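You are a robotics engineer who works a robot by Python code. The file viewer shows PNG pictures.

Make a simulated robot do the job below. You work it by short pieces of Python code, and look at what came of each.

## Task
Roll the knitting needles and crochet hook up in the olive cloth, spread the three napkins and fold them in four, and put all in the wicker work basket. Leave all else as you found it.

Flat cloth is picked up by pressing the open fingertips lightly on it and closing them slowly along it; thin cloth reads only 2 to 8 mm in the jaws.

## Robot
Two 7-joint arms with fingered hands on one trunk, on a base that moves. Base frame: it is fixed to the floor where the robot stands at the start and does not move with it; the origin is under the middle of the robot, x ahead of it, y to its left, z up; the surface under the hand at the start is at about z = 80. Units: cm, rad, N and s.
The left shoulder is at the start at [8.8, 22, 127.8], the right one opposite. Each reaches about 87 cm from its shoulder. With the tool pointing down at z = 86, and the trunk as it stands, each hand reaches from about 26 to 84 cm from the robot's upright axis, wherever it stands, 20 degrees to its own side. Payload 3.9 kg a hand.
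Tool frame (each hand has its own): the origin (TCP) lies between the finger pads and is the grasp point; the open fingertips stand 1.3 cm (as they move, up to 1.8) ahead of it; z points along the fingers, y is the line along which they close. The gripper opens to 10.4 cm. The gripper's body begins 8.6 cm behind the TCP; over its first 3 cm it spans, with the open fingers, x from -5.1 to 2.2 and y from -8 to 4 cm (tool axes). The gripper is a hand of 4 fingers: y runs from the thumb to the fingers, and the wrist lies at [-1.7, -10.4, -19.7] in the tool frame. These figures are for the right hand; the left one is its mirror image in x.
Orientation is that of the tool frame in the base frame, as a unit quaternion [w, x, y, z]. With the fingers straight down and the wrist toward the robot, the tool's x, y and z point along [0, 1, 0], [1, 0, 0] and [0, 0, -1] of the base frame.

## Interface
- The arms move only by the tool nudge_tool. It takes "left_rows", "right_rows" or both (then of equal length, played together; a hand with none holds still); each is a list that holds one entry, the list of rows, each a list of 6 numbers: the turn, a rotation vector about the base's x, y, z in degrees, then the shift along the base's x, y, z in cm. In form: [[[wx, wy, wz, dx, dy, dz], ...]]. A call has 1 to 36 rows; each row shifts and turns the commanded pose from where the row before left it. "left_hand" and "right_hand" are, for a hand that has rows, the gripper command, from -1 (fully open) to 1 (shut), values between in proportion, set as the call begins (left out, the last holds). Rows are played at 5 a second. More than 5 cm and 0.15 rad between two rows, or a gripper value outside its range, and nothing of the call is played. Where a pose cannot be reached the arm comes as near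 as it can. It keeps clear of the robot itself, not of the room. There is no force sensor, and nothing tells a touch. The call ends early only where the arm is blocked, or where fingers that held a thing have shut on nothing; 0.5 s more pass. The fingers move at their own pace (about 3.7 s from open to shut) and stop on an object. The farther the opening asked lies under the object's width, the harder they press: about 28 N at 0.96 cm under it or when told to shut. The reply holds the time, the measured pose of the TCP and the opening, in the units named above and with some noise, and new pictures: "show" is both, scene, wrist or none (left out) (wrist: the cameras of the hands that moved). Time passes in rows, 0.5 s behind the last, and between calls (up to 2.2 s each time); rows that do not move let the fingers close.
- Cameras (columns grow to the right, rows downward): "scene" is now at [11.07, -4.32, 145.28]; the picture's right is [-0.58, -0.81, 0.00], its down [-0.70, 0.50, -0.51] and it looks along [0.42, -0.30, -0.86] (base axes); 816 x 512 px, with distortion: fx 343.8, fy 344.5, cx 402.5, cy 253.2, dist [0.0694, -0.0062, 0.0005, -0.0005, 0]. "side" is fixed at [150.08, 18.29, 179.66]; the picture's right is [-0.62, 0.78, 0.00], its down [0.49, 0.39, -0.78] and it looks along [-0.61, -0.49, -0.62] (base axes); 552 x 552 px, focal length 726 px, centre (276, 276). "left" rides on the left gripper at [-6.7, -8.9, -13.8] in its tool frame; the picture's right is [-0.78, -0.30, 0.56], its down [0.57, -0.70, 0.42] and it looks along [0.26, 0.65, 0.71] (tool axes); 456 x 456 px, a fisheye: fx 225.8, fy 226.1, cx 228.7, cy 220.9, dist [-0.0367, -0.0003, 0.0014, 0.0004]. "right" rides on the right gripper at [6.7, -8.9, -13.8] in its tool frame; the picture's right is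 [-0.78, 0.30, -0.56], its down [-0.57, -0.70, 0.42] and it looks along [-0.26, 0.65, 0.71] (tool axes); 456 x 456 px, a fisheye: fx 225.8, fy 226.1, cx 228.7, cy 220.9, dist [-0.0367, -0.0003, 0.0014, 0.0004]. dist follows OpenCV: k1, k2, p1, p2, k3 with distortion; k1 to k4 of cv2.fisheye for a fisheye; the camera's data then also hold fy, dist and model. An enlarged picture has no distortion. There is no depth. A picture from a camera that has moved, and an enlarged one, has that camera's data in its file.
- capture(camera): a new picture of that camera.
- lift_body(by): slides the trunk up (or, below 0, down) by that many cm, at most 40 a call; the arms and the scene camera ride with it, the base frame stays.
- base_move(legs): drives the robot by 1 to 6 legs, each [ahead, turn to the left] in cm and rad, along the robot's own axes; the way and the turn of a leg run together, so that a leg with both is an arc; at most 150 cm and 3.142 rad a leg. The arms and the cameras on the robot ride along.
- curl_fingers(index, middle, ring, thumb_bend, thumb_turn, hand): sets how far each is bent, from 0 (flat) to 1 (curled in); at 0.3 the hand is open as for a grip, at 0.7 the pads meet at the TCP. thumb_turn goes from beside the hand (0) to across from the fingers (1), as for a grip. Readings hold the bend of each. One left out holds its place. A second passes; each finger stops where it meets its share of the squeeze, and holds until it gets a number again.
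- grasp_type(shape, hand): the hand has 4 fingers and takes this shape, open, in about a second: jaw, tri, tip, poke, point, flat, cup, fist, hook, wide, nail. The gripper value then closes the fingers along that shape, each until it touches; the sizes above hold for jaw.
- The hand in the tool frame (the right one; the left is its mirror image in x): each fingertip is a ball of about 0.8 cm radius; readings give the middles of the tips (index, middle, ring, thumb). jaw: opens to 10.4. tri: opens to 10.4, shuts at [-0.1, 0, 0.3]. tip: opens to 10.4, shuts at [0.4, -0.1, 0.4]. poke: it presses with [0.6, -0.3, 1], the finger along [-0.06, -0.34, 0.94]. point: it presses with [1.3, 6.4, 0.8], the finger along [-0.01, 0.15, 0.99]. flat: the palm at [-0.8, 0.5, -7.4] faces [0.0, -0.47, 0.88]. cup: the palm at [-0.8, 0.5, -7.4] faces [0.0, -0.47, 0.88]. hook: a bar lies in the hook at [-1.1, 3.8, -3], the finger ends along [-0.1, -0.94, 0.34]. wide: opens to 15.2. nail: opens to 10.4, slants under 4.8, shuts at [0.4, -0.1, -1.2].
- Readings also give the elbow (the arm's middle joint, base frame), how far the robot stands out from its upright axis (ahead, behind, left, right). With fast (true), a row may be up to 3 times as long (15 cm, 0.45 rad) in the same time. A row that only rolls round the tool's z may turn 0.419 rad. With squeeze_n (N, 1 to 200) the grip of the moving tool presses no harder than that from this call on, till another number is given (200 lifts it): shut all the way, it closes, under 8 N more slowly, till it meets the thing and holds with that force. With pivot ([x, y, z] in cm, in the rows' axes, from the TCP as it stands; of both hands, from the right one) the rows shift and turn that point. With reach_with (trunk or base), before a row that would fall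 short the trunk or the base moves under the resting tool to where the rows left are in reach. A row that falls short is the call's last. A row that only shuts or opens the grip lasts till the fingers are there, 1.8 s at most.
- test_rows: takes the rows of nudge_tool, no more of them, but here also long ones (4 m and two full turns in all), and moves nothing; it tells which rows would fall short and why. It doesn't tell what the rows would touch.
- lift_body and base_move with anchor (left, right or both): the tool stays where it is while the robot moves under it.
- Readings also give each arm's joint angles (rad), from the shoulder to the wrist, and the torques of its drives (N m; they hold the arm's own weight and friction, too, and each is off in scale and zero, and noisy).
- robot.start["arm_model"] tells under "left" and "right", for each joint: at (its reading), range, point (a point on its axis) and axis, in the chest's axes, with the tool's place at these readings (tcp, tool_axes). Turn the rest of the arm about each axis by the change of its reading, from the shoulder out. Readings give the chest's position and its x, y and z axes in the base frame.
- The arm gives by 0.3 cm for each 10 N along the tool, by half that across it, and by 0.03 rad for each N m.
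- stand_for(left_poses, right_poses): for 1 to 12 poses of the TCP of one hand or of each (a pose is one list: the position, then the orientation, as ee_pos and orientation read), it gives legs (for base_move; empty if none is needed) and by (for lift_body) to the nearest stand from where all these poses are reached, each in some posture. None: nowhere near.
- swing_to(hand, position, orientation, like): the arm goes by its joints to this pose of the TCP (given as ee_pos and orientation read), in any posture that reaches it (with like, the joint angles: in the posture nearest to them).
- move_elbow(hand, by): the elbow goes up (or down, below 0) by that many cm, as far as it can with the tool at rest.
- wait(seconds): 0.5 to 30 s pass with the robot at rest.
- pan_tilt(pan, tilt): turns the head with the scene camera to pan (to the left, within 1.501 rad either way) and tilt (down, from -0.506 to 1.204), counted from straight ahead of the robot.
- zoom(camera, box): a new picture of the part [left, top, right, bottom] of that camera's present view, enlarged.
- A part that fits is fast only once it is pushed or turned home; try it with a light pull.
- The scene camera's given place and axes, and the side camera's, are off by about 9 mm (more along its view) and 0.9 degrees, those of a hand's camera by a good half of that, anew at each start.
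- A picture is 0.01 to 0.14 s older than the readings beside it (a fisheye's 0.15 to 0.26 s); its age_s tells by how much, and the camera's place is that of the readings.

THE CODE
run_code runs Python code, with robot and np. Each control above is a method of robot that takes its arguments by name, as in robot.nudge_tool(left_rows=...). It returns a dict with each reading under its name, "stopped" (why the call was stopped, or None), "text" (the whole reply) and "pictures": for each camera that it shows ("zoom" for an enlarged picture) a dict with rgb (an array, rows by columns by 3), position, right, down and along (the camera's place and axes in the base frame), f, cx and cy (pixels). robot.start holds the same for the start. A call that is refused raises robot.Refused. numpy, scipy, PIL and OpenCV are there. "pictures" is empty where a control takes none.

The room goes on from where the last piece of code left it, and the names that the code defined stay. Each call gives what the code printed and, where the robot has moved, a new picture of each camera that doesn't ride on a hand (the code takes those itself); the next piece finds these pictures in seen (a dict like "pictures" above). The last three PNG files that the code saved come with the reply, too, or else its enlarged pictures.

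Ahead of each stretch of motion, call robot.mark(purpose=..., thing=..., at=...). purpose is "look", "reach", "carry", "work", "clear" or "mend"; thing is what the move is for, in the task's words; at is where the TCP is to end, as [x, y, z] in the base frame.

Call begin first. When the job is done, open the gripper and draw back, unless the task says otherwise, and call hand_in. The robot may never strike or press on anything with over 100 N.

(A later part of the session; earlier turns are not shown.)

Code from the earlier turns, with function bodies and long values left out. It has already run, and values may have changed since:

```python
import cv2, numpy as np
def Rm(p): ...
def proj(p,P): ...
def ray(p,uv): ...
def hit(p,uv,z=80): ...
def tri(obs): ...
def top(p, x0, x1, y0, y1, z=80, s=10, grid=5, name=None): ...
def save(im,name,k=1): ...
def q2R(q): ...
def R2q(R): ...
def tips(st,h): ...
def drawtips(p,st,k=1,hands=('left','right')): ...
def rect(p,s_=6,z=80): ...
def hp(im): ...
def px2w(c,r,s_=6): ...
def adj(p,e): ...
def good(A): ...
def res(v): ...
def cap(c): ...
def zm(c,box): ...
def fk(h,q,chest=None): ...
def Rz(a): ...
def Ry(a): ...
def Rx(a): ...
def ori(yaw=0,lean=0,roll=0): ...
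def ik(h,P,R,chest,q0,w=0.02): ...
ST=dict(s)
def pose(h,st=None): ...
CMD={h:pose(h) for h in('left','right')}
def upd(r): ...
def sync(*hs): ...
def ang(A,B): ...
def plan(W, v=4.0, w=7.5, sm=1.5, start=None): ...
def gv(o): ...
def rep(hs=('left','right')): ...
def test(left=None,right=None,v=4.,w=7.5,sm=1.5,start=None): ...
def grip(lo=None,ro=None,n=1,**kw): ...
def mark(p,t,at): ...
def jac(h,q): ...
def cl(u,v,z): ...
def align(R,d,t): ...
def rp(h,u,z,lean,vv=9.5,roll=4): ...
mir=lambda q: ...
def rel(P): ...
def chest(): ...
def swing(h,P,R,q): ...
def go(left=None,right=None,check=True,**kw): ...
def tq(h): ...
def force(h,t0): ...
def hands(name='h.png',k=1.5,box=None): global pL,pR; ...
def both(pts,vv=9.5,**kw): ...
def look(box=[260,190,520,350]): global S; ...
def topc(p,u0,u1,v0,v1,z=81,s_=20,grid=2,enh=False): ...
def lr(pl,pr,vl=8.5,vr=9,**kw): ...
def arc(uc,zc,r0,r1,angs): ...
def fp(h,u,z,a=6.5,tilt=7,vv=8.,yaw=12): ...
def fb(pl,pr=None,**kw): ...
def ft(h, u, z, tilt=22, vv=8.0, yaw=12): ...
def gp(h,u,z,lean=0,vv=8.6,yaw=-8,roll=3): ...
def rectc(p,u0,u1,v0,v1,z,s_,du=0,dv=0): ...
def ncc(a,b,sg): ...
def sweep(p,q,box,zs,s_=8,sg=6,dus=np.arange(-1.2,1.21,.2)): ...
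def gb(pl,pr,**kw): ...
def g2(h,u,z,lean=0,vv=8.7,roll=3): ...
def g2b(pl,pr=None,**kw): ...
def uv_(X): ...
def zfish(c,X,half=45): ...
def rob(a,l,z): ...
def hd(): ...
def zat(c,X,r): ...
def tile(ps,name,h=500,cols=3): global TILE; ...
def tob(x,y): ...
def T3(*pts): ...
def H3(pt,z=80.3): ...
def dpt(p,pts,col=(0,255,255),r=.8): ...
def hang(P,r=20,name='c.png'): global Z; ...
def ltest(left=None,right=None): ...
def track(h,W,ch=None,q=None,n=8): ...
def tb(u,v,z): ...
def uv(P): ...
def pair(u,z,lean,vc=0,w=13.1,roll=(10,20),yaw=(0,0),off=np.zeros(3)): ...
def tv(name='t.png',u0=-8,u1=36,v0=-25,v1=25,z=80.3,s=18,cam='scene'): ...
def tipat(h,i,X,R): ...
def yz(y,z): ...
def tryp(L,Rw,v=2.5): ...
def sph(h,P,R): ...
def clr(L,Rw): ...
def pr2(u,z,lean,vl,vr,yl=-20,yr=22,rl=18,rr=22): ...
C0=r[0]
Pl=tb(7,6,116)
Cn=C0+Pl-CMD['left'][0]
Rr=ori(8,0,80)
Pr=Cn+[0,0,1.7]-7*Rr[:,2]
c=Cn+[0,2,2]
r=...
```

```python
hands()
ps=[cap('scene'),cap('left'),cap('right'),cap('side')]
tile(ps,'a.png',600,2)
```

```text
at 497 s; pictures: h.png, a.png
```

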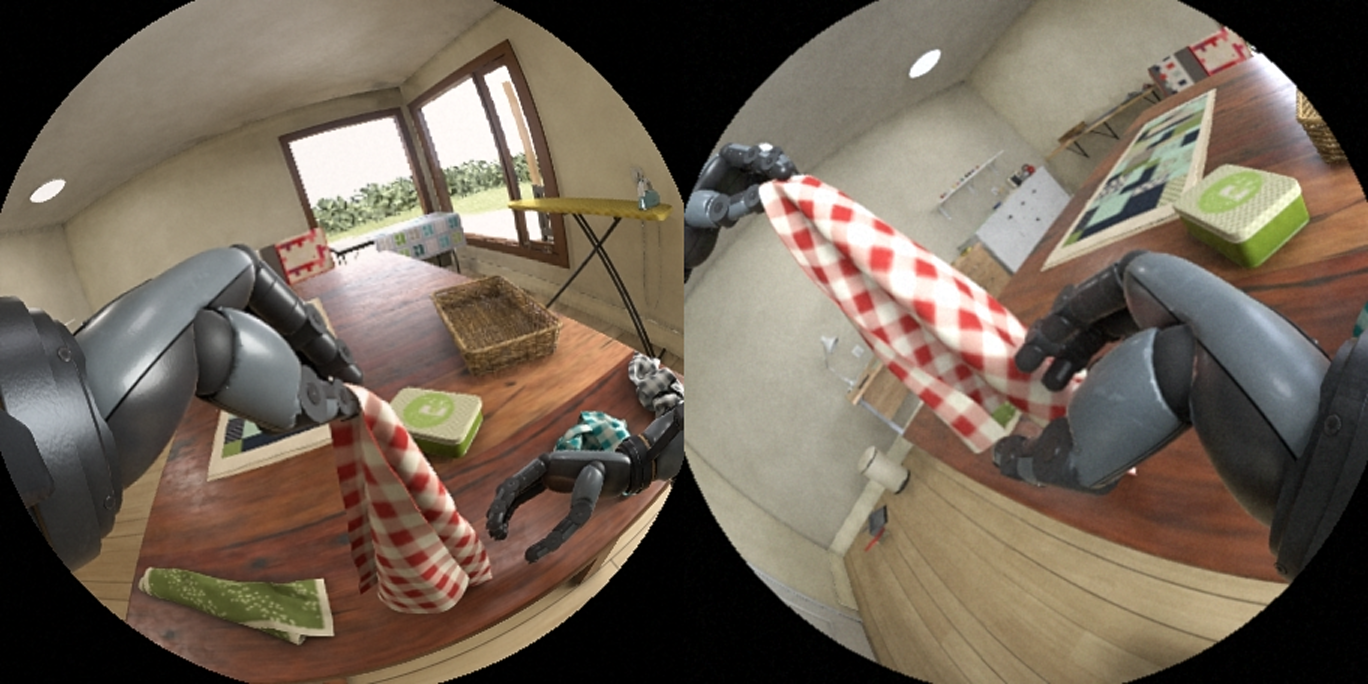

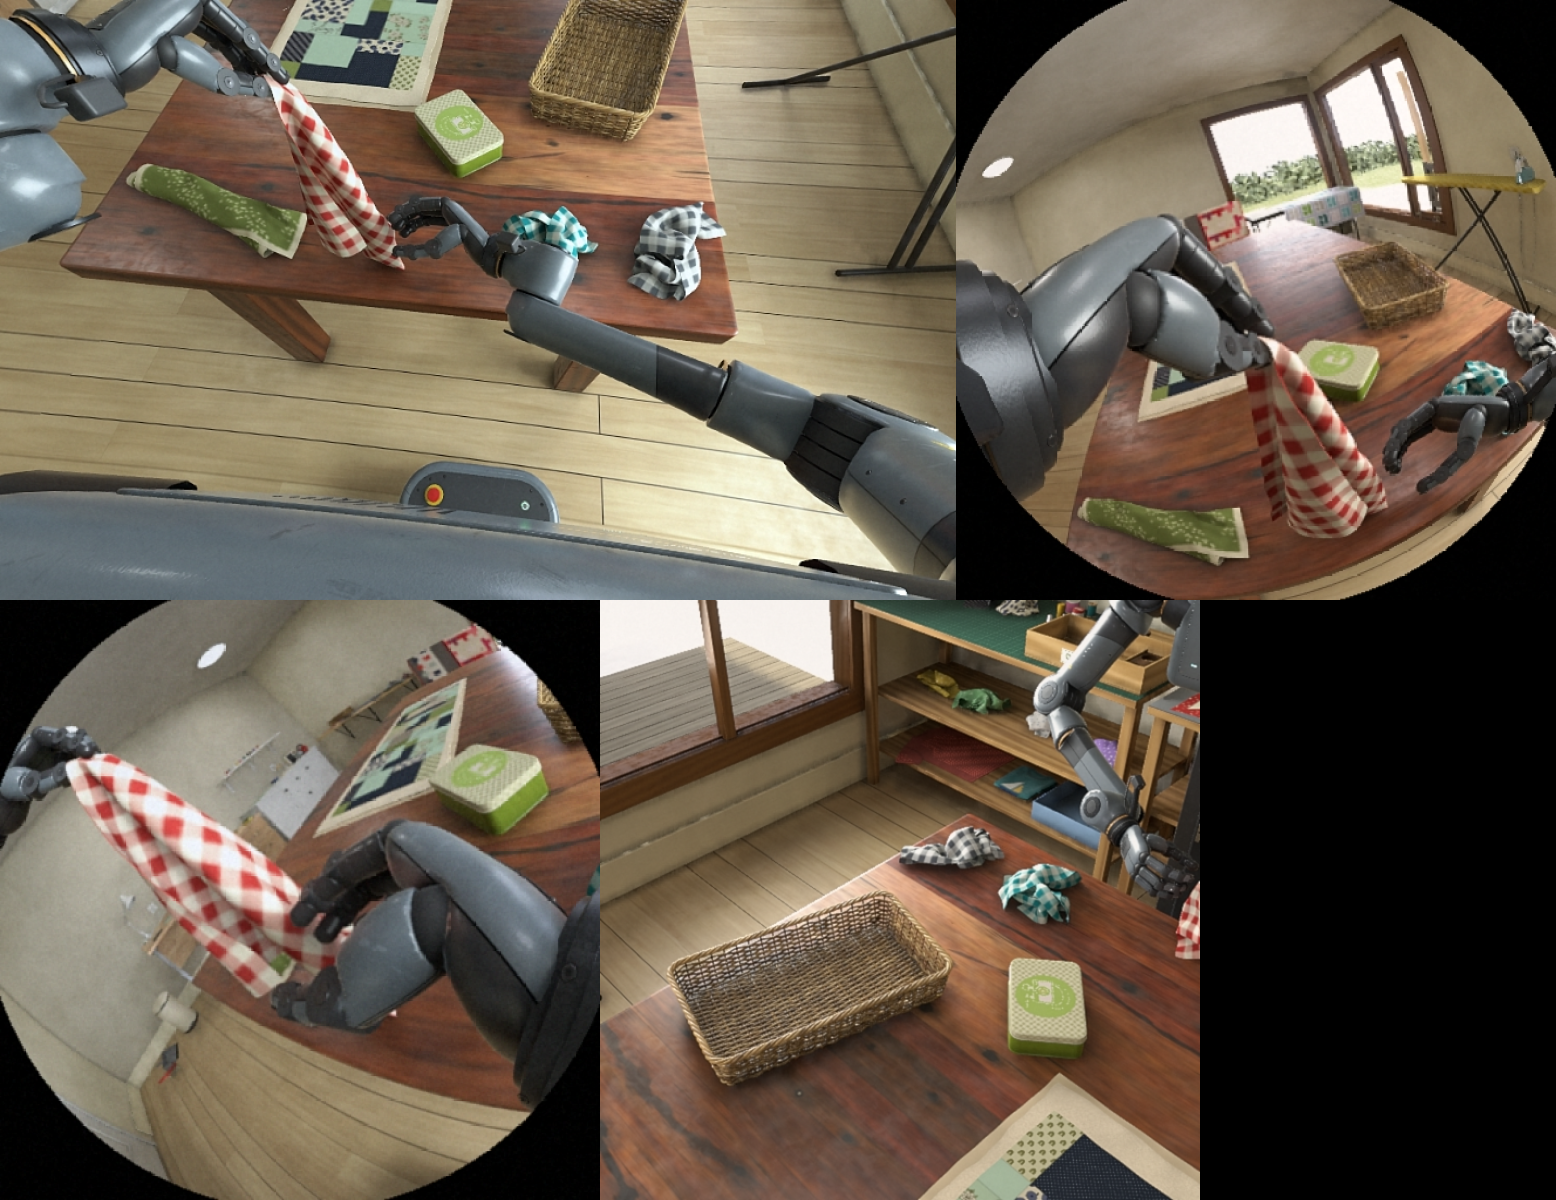

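```python
C=tb(3.8,1.7,90.8)
X=tb(3.5,2,91.5)
ps=[zat('scene',X,9),zat('left',X,10),zat('right',X,7)]
ps=[dpt(p,[C,tb(3.3,3.3,92.2),tb(4.6,-1.9,92.8)],r=.3) for p in ps]
tile(ps,'a.png',700,2)
rep(['left','right'])
```

```text
left [ 32.93  -2.82 116.06] err [-0.01  0.02  0.06] 0.2 gap 0.0 lowtip 114.19 q [-0.76  1.56  0.5   2.42  0.54 -0.28  1.38] elb [-12.71  27.49 128.49]
right [ 28.98 -12.71  94.04] err [-0.03 -0.09  0.12] 0.3 gap 3.54 lowtip 90.06 q [ 0.45  0.51 -1.16  1.62  0.2   0.1   1.87] elb [ -2.3  -57.99 103.41]
at 497 s; pictures: a.png
```

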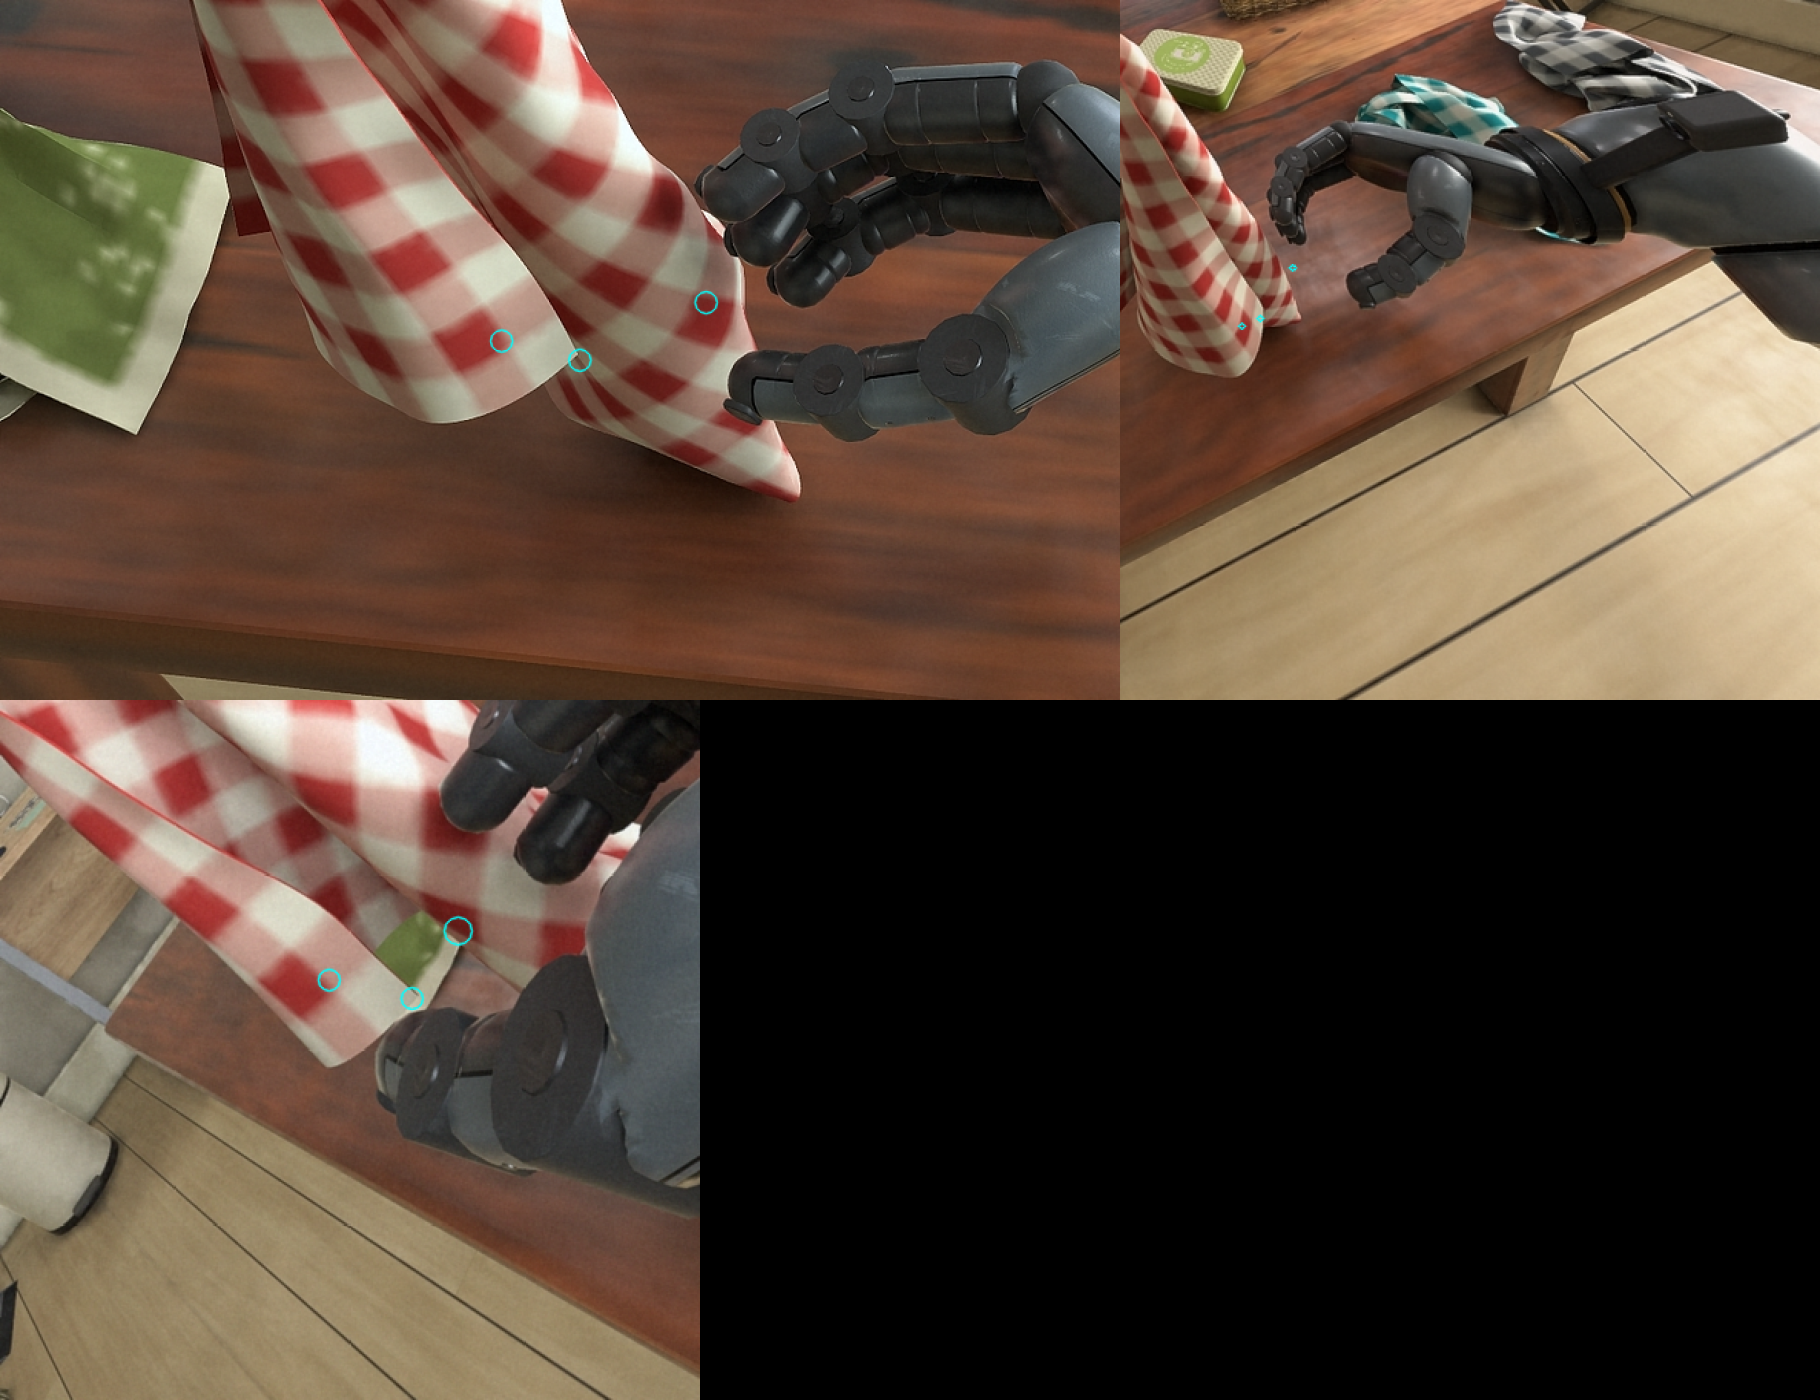

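```python
X,e=T3((797,499),(1298,320));print(uv(X),e)
print([np.round(uv(t),1) for t in tips(ST,'right')])
X=tb(6,1,91)
ps=[zat('scene',X,12),zat('left',X,9),zat('side',X,14),zat('right',X,9)]
tile(ps,'a.png',700,2)
```

```text
[ 5.79 -2.32 81.47] [0.24, 0.24]
[array([ 6.6, -3.1, 94.9]), array([ 6.7, -3.4, 92.9]), array([ 6.7, -4.2, 90.9]), array([ 1.6, -4.6, 94. ])]
at 497 s; pictures: a.png
```

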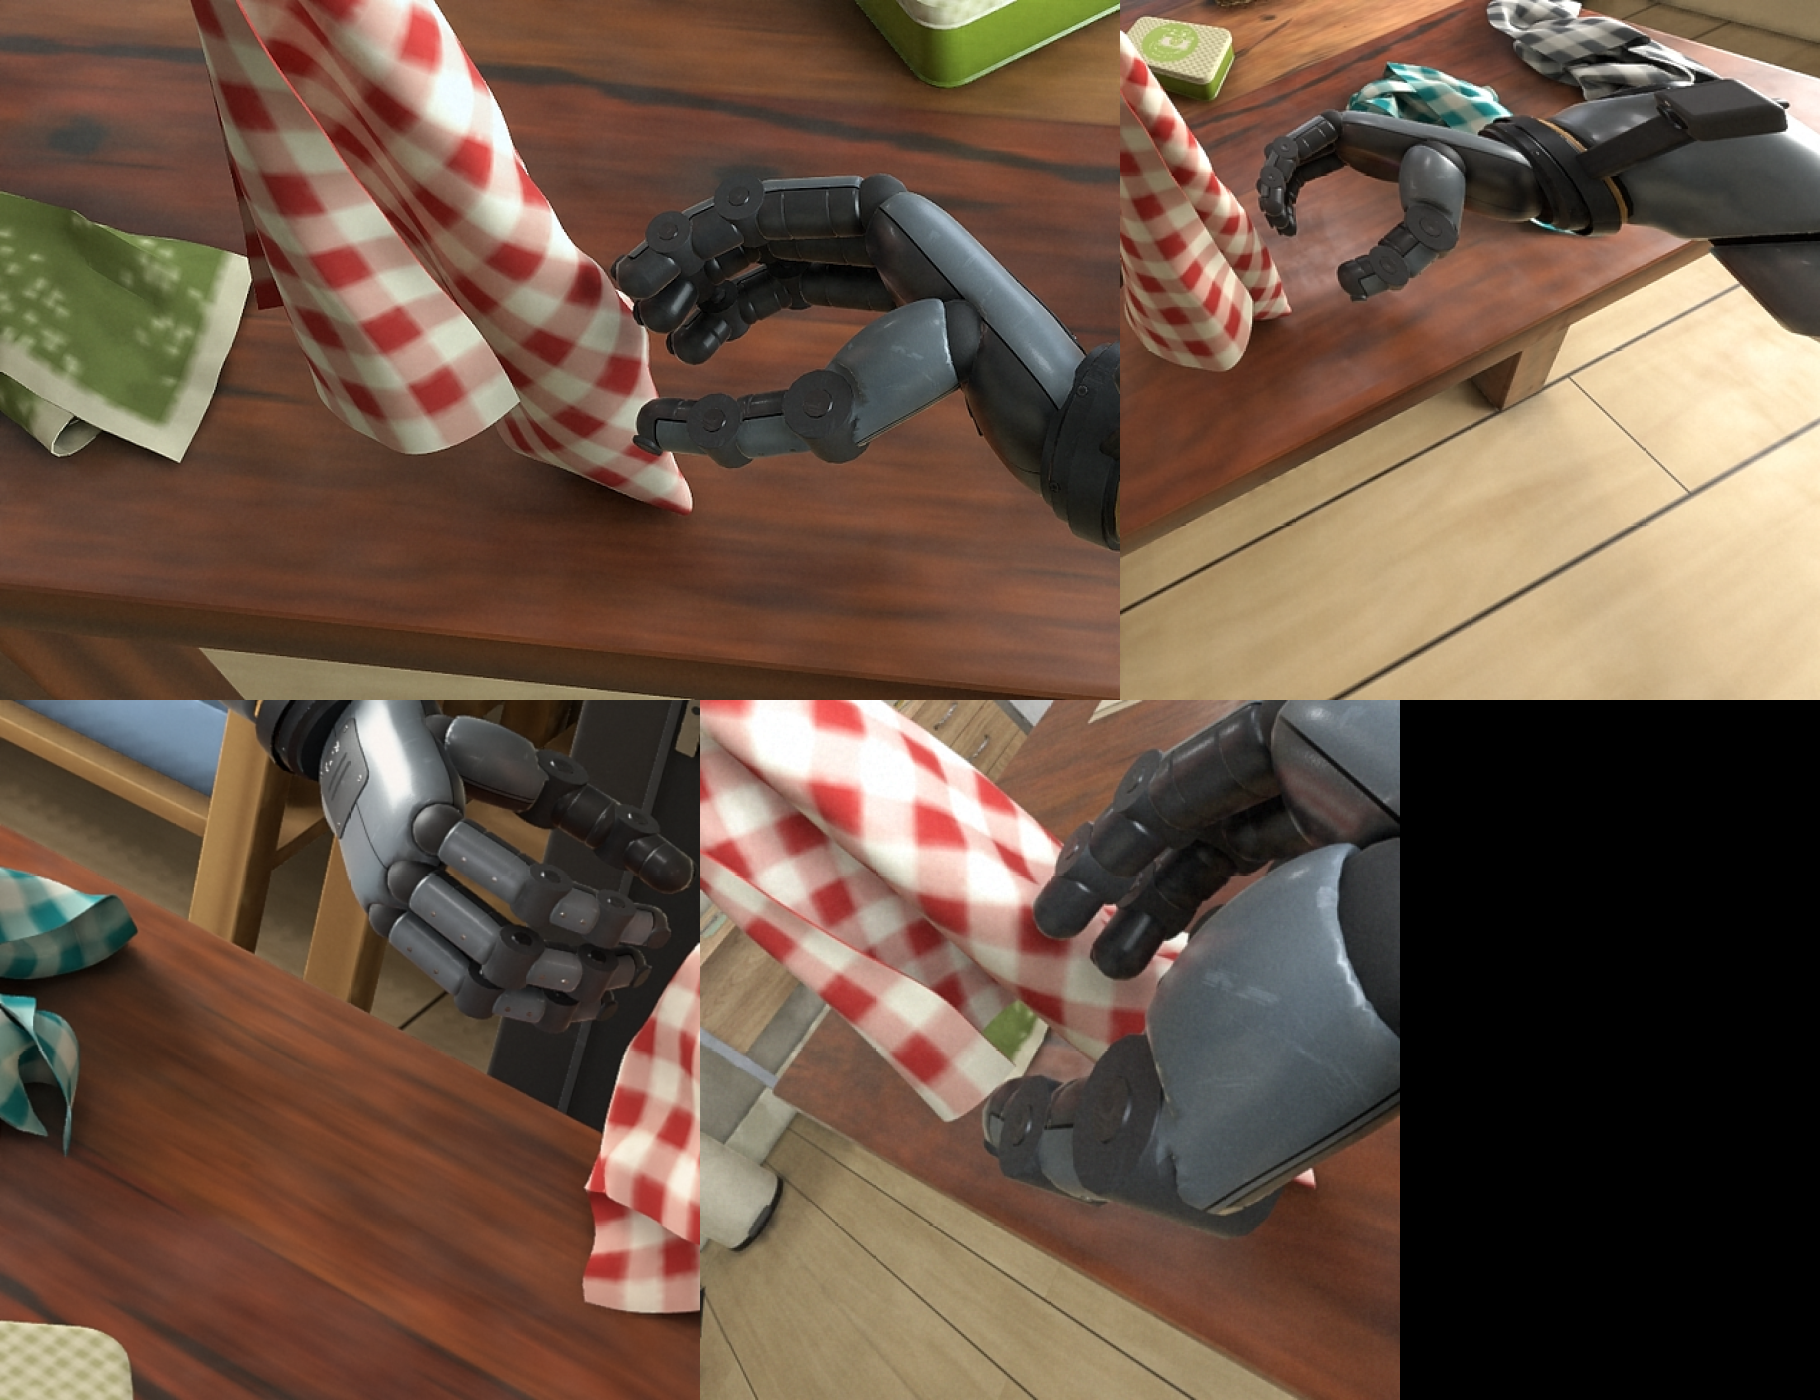

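```python
P=tb(3.2,3.1,92.2);mark('reach','red napkin corner',P)
go(right=[(tb(3.3,-1.2,92.6),ori(10,0,80)),(P,ori(12,0,80))],ro=3.2,v=[3,2],post=1)
```

```text
right [28.85 -5.32 92.21] err [ 0.01 -0.03  0.01] 0.4 gap 3.18 lowtip 88.23 q [ 0.53  0.31 -1.23  1.41  0.24  0.13  1.83] elb [  0.49 -52.19 102.79]
at 499 s; pictures: scene, side
```

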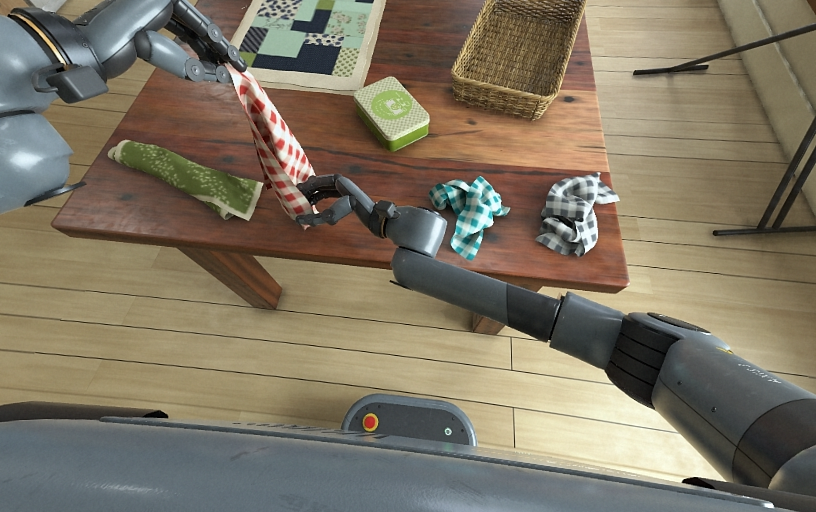

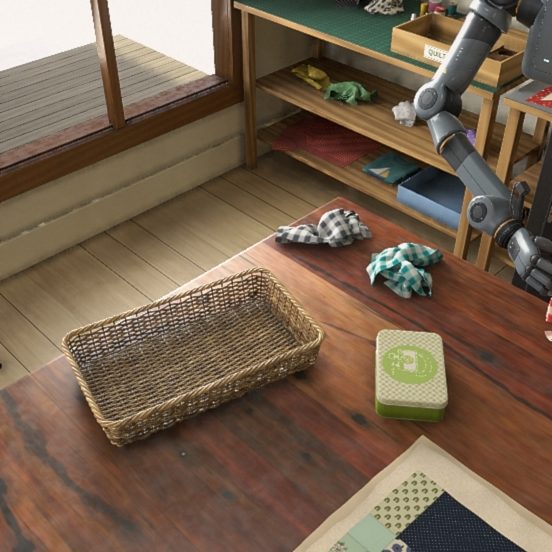

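```python
X=pose('right')[0]
ps=[zat('scene',X,8),zat('left',X,7),zat('right',X,6)]
tile(ps,'a.png',600,2)
```

```text
at 499 s; pictures: a.png
```

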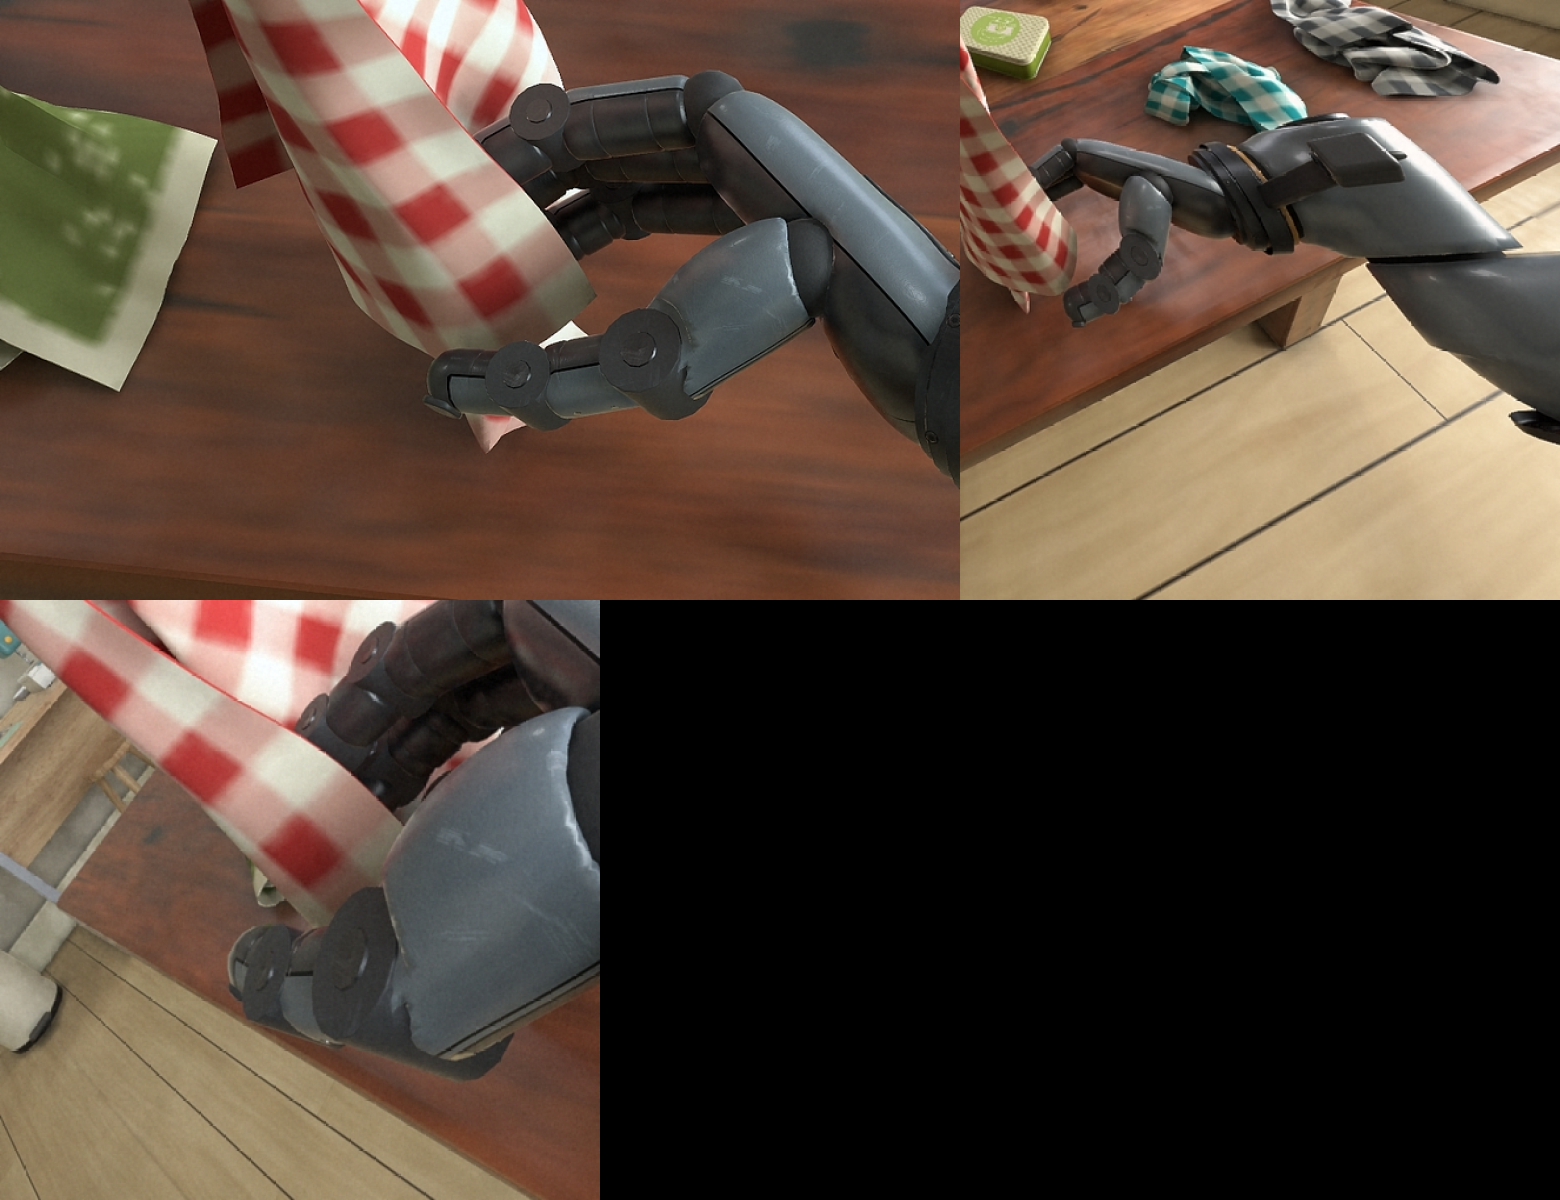

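```python
P,R=pose('right')
for a in [((497,290),(305,850)),((433,211),(208,770))]:
    X,e=T3(*a);print(uv(X),e,'tool',R.T@(X-P))
X,e=T3((596,297),(1073,277));print(uv(X),e,'tool',R.T@(X-P))
```

```text
[ 3.41  2.51 92.66] [0.02, 0.02] tool [ 0.34  0.   -0.66]
[ 3.76  3.56 95.37] [0.1, 0.1] tool [ 3.16  0.66 -0.25]
[ 3.88  1.05 90.45] [1.03, 1.03] tool [-2.09 -0.01 -1.8 ]
at 499 s; pictures: none, as the robot has not moved
```

```python
P,R=CMD['right'];P2=P+R@np.array([-.2,0,-1.0])
mark('work','red napkin corner',P2)
go(right=[(P2,None)],ro=0,v=.5,post=3,squeeze_n=15)
X=pose('right')[0]
ps=[zat('scene',X,8),zat('right',X,6)]
tile(ps,'a.png',500,2)
L=[(tb(5,10,116),ori(-10,-20,-28)),pair(2,116,-10,0,w=13.0,yaw=(-5,10),roll=(30,20))[0]]
Rw=[(tb(2,-7,102),ori(8,-5,55)),pair(2,116,-10,0,w=13.0,yaw=(-5,10),roll=(30,20))[1]]
print([np.linalg.norm(a[0]-b[0]) for a,b in zip(L,Rw)],np.linalg.norm(CMD['left'][0]-CMD['right'][0]),clr(L,Rw))
test(left=L,right=Rw)
```

```text
right [28.99 -6.37 92.24] err [-0.06 -0.08  0.06] 0.3 gap 0.0 lowtip 88.63 q [ 0.54  0.34 -1.24  1.42  0.25  0.14  1.84] elb [  0.5 -53.  103. ]
[np.float64(22.22611077089287), np.float64(26.0)] 24.38386188261377 [22.9, 23.9]
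10 every row is in reach
left fingertips at the last pose, as now bent (base frame): [[29.2, 3.7, 116.1], [29.4, 5.3, 115.2], [29.5, 7.1, 114.6], [28.1, 4.8, 115.6]]
right fingertips at the last pose, as now bent (base frame): [[26.0, -20.4, 116.0], [26.2, -22.1, 115.3], [26.1, -23.9, 115.1], [25.0, -21.2, 115.5]]
at 502 s; pictures: scene, side, a.png
```

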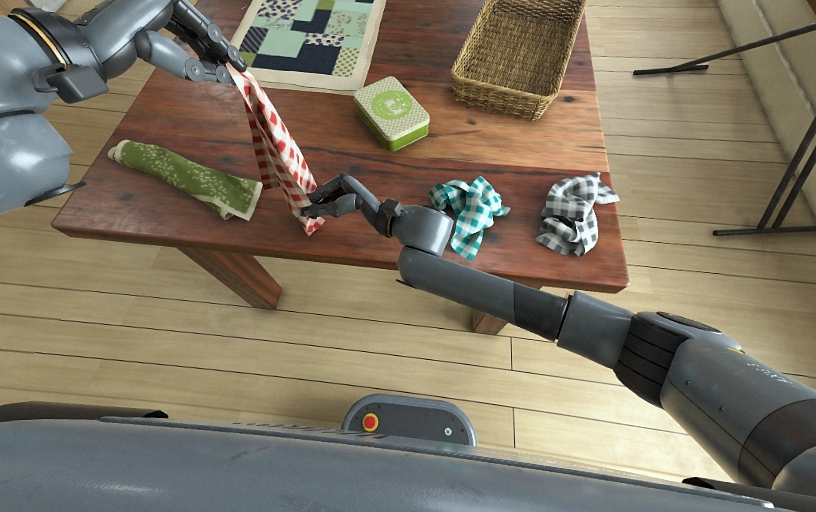

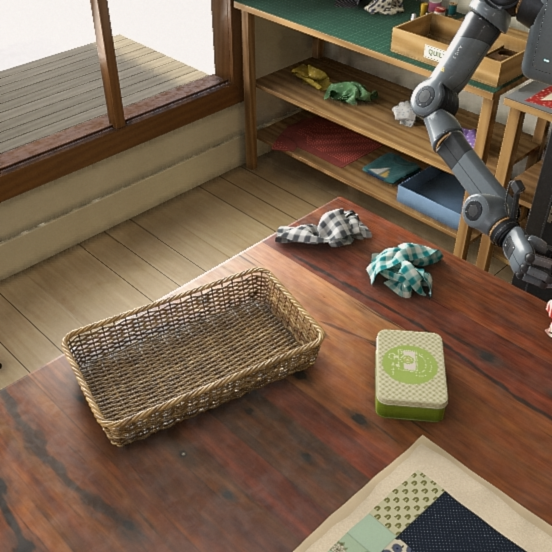

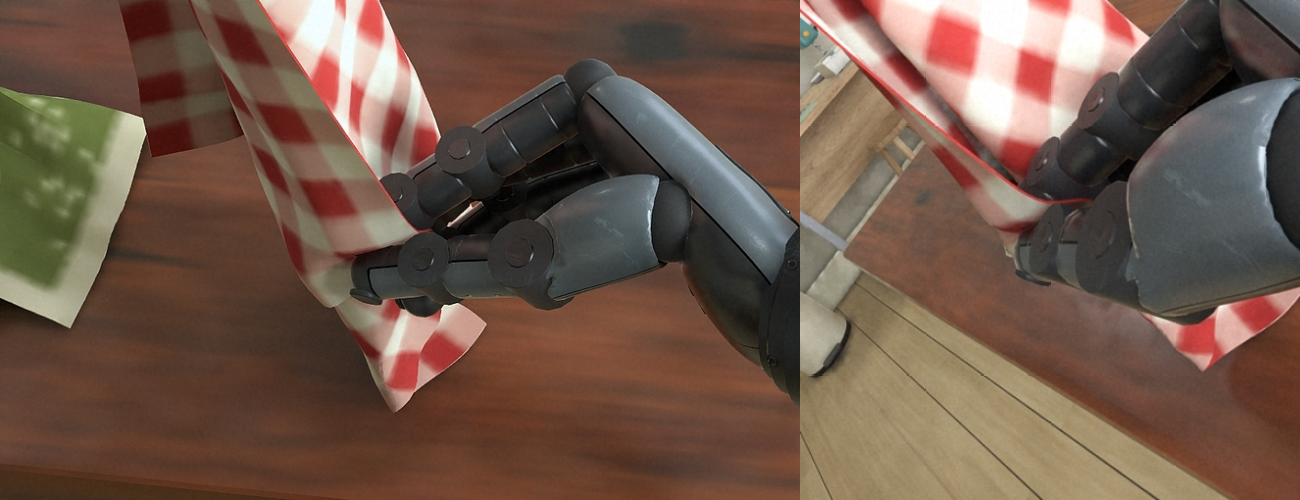

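```python
A=pair(2,116,-10,0,w=12.8,yaw=(-5,10),roll=(30,20))
mark('work','red napkin',A[1][0])
go(left=[L[0],A[0]],right=[Rw[0],A[1]],v=3.2,post=2)
```

```text
left [ 28.71   4.41 116.01] err [-0.05 -0.08  0.01] 0.4 gap 0.0 lowtip 113.77 q [-0.88  1.46  0.96  2.3   1.93 -0.72  0.34] elb [-15.8  27.3 128.5]
right [ 25.64 -20.93 116.07] err [-0.18  0.02  0.07] 0.3 gap 0.0 lowtip 114.32 q [ 1.31  0.97 -1.21  2.46  0.69 -1.3   1.81] elb [  8.51 -64.57 127.79]
at 505 s; pictures: scene, side
```

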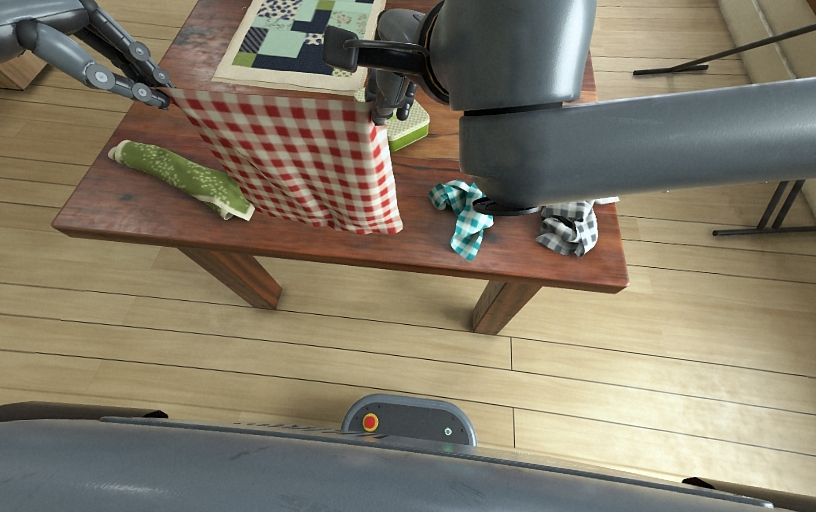

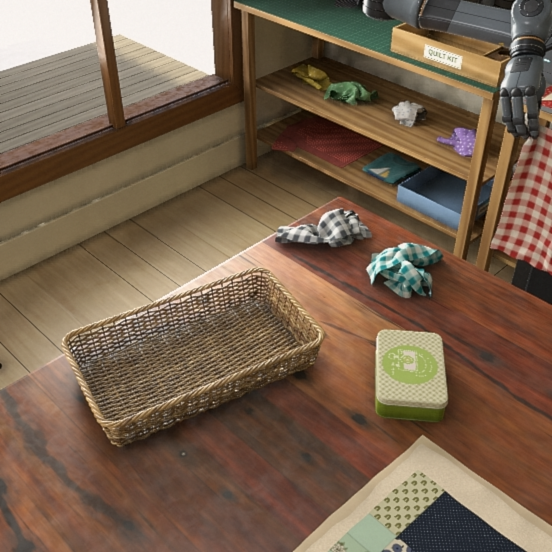

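```python
ps=[zat('scene',tb(2,0,106),22),cap('left'),cap('right'),zat('side',tb(2,-8,104),22)]
tile(ps,'a.png',600,2)
```

```text
at 506 s; pictures: a.png
```

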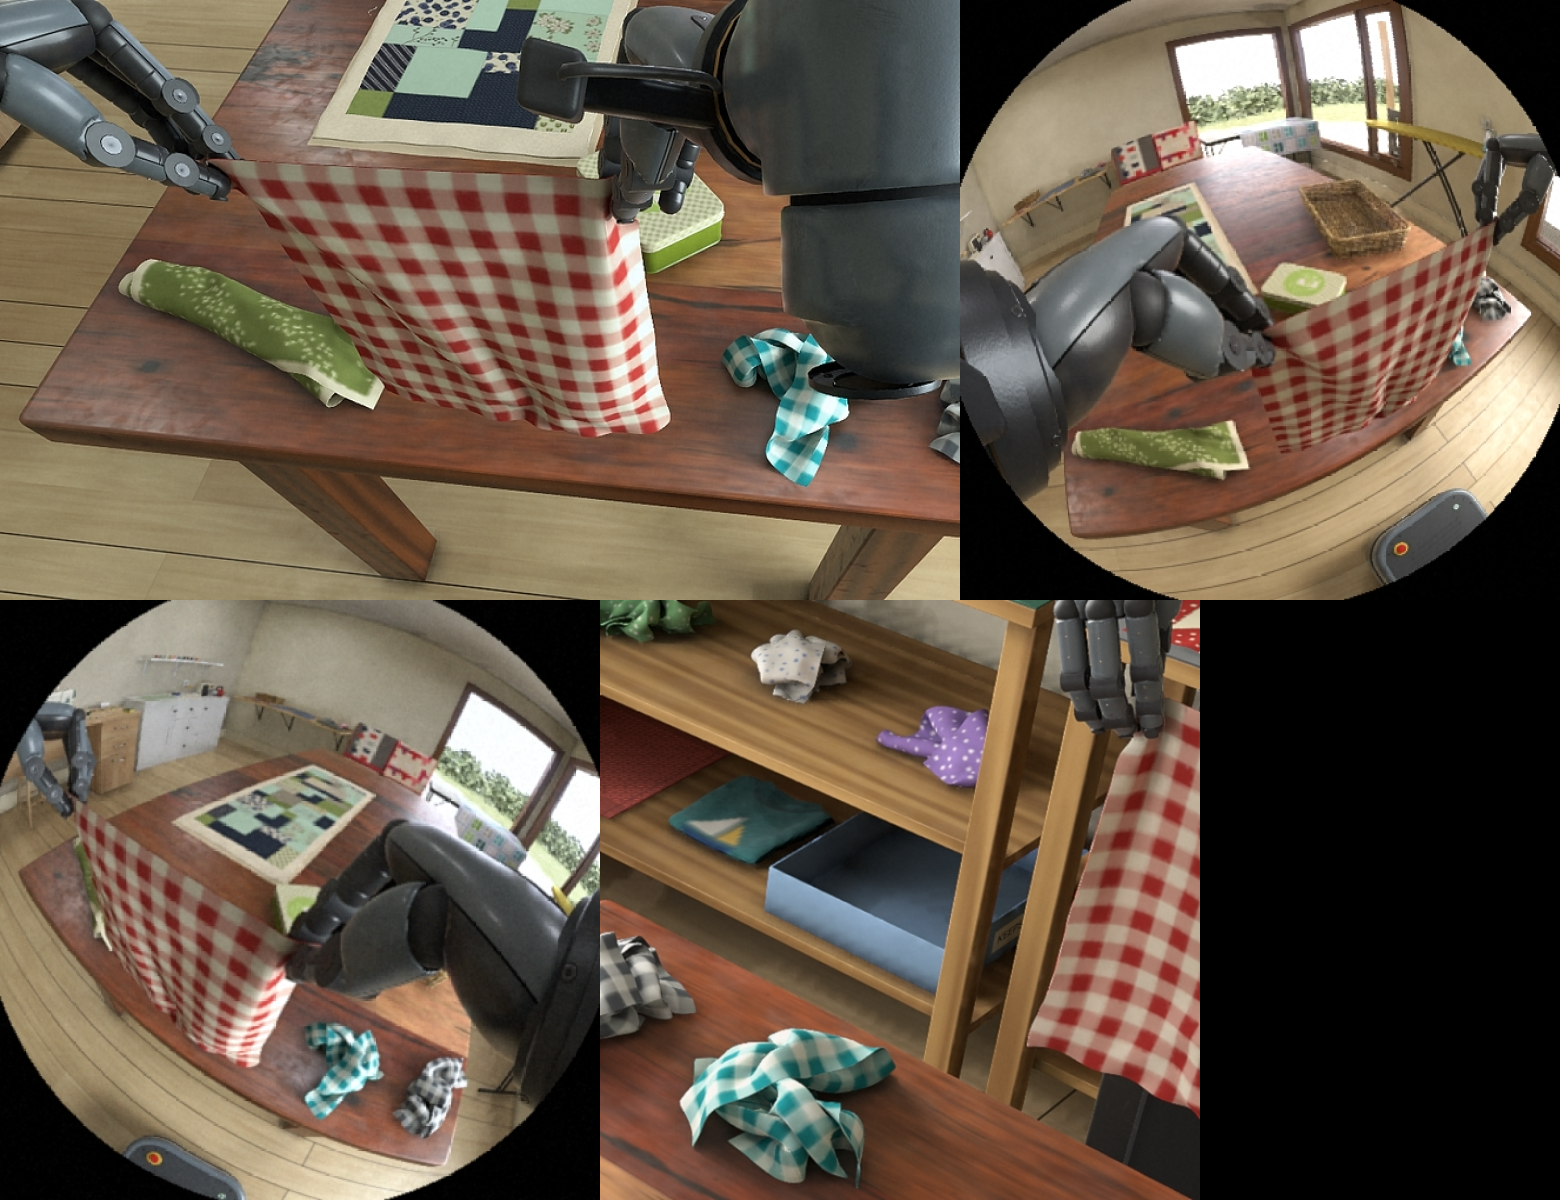

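```python
def spread_path(vc,w=12.9,uend=24.5,yaw=(-5,10)):
    S=[(-3,110,-3,32),(-3,101,0,25),(7,88.5,0,12),(16,85,0,8),(uend,82.8,-5,6),(uend+.5,82.1,0,6)]
    W=[pair(u,z,l,vc,w=w,yaw=yaw,roll=(r,min(r,20))) for u,z,l,r in S]
    return [a for a,b in W],[b for a,b in W]
L,Rw=spread_path(0)
mark('work','red napkin',Rw[-1][0])
go(left=L,right=Rw,v=[3,3,2.8,2.5,2,1.2],post=2)
```

```text
left [51.69  1.62 82.38] err [ 0.07 -0.32  0.28] 0.3 gap 0.0 lowtip 81.09 q [ 0.61  0.79 -0.76  1.18  0.94 -0.68  0.33] elb [  8.9   13.69 111.01]
right [ 48.6  -23.56  82.34] err [-0.05  0.13  0.24] 0.3 gap 0.0 lowtip 81.04 q [ 1.09  0.22 -1.49  0.92  0.66 -0.69  1.25] elb [ 11.8 -47.3 113.9]
at 511 s; pictures: scene, side
```

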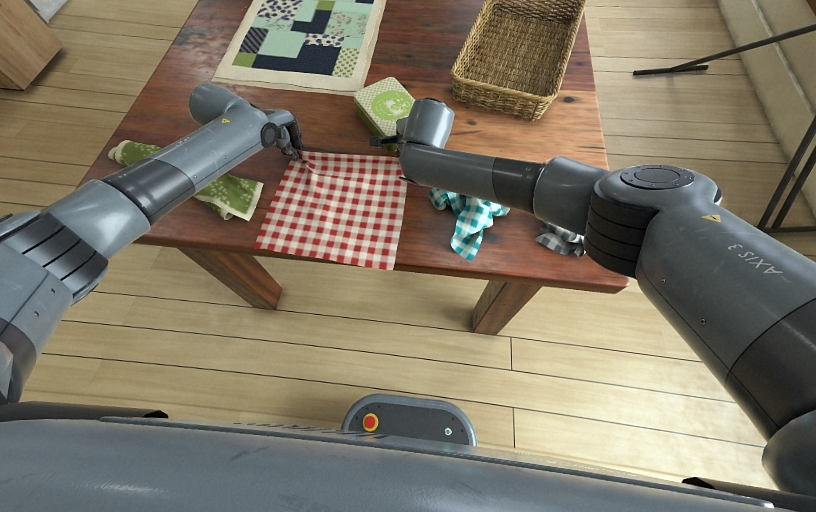

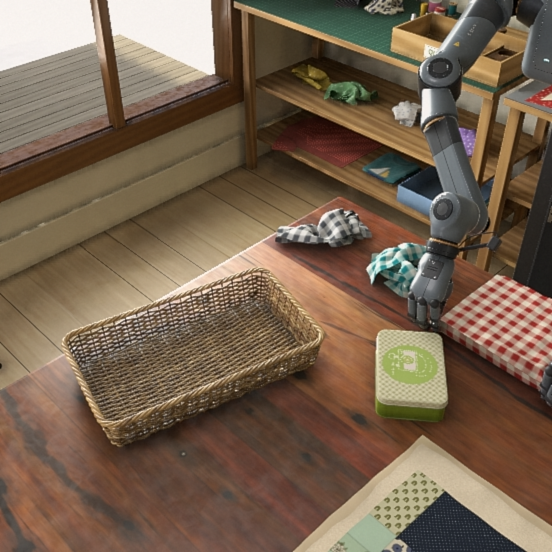

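```python
tv(u0=-8,u1=34,v0=-22,v1=24,s=20);hands()
```

```text
at 511 s; pictures: t.png, h.png
```

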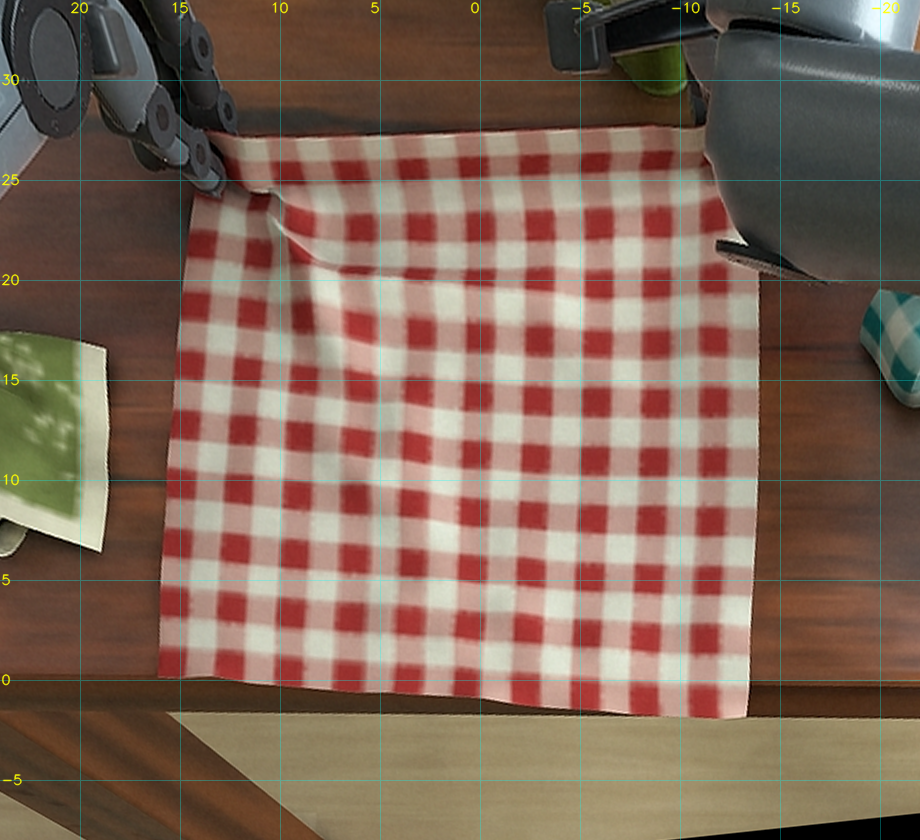

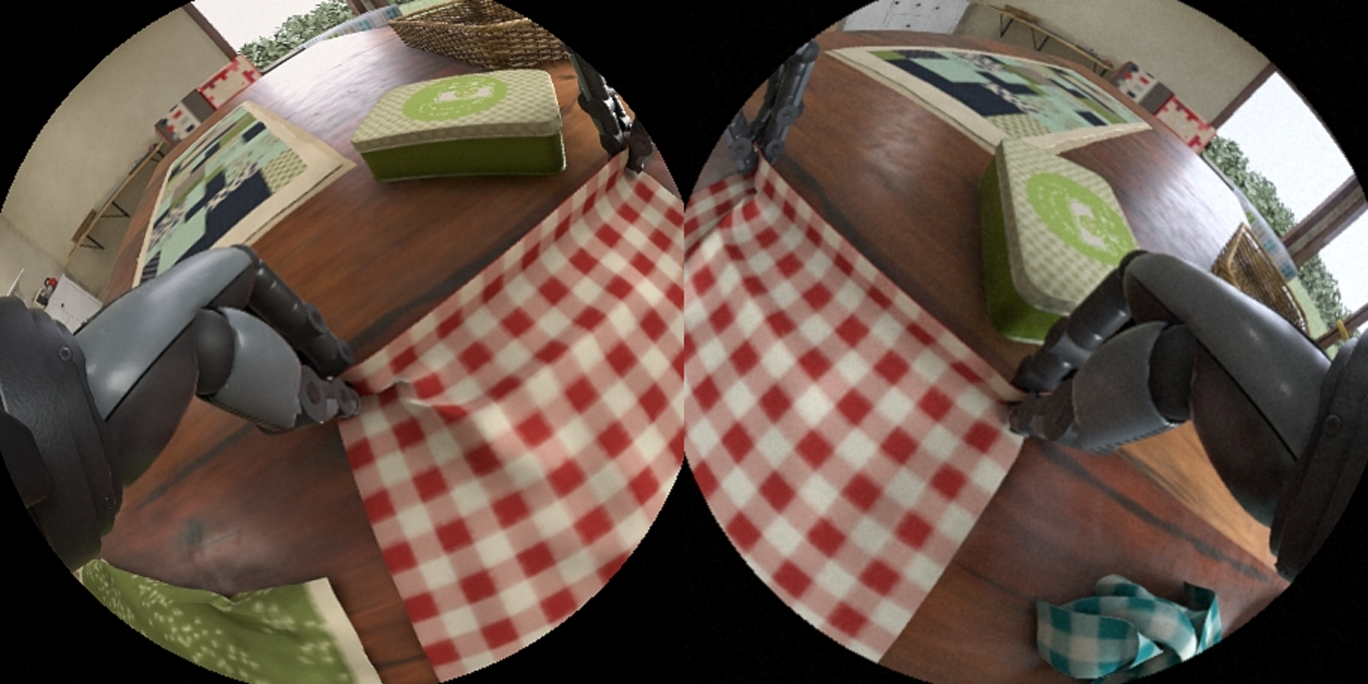

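```python
def fold1(Lend,Rend,yaw=(-3,6),roll=6):
    # Lend,Rend: (u,v) of final TCPs
    S=[(.07,86.5,-5),(.24,90.3,-14),(.49,92,-24),(.73,90,-33),(.89,86.5,-40),(.95,84.2,-44)]
    out=[]
    for h,E,s in(('left',Lend,0),('right',Rend,1)):
        a=uv(CMD[h][0])[:2];E=np.array(E,float)
        out.append([(tb(*(a+(E-a)*f),z),ori(-6.6+yaw[s],l,roll*(1 if s else -1))) for f,z,l in S])
    return out
L,Rw=fold1((2.8,13.9),(-0.3,-11.7),yaw=(-7,2))
mark('work','red napkin',Rw[-1][0])
go(left=L,right=Rw,v=[2.5,2.8,3,3,2.5,1.8],post=1)
```

```text
left [30.86  5.13 84.29] err [ 0.08 -0.18  0.09] 0.1 gap 0.0 lowtip 82.84 q [-0.49  0.58 -0.19  1.78  0.12  0.24  0.41] elb [-20.9   14.2  104.19]
right [ 24.78 -19.78  84.26] err [-0.13  0.01  0.06] 0.3 gap 0.0 lowtip 82.66 q [ 0.7   0.36 -1.84  1.55 -0.78 -1.55  2.19] elb [  3.2  -53.3  105.09]
at 514 s; pictures: scene, side
```

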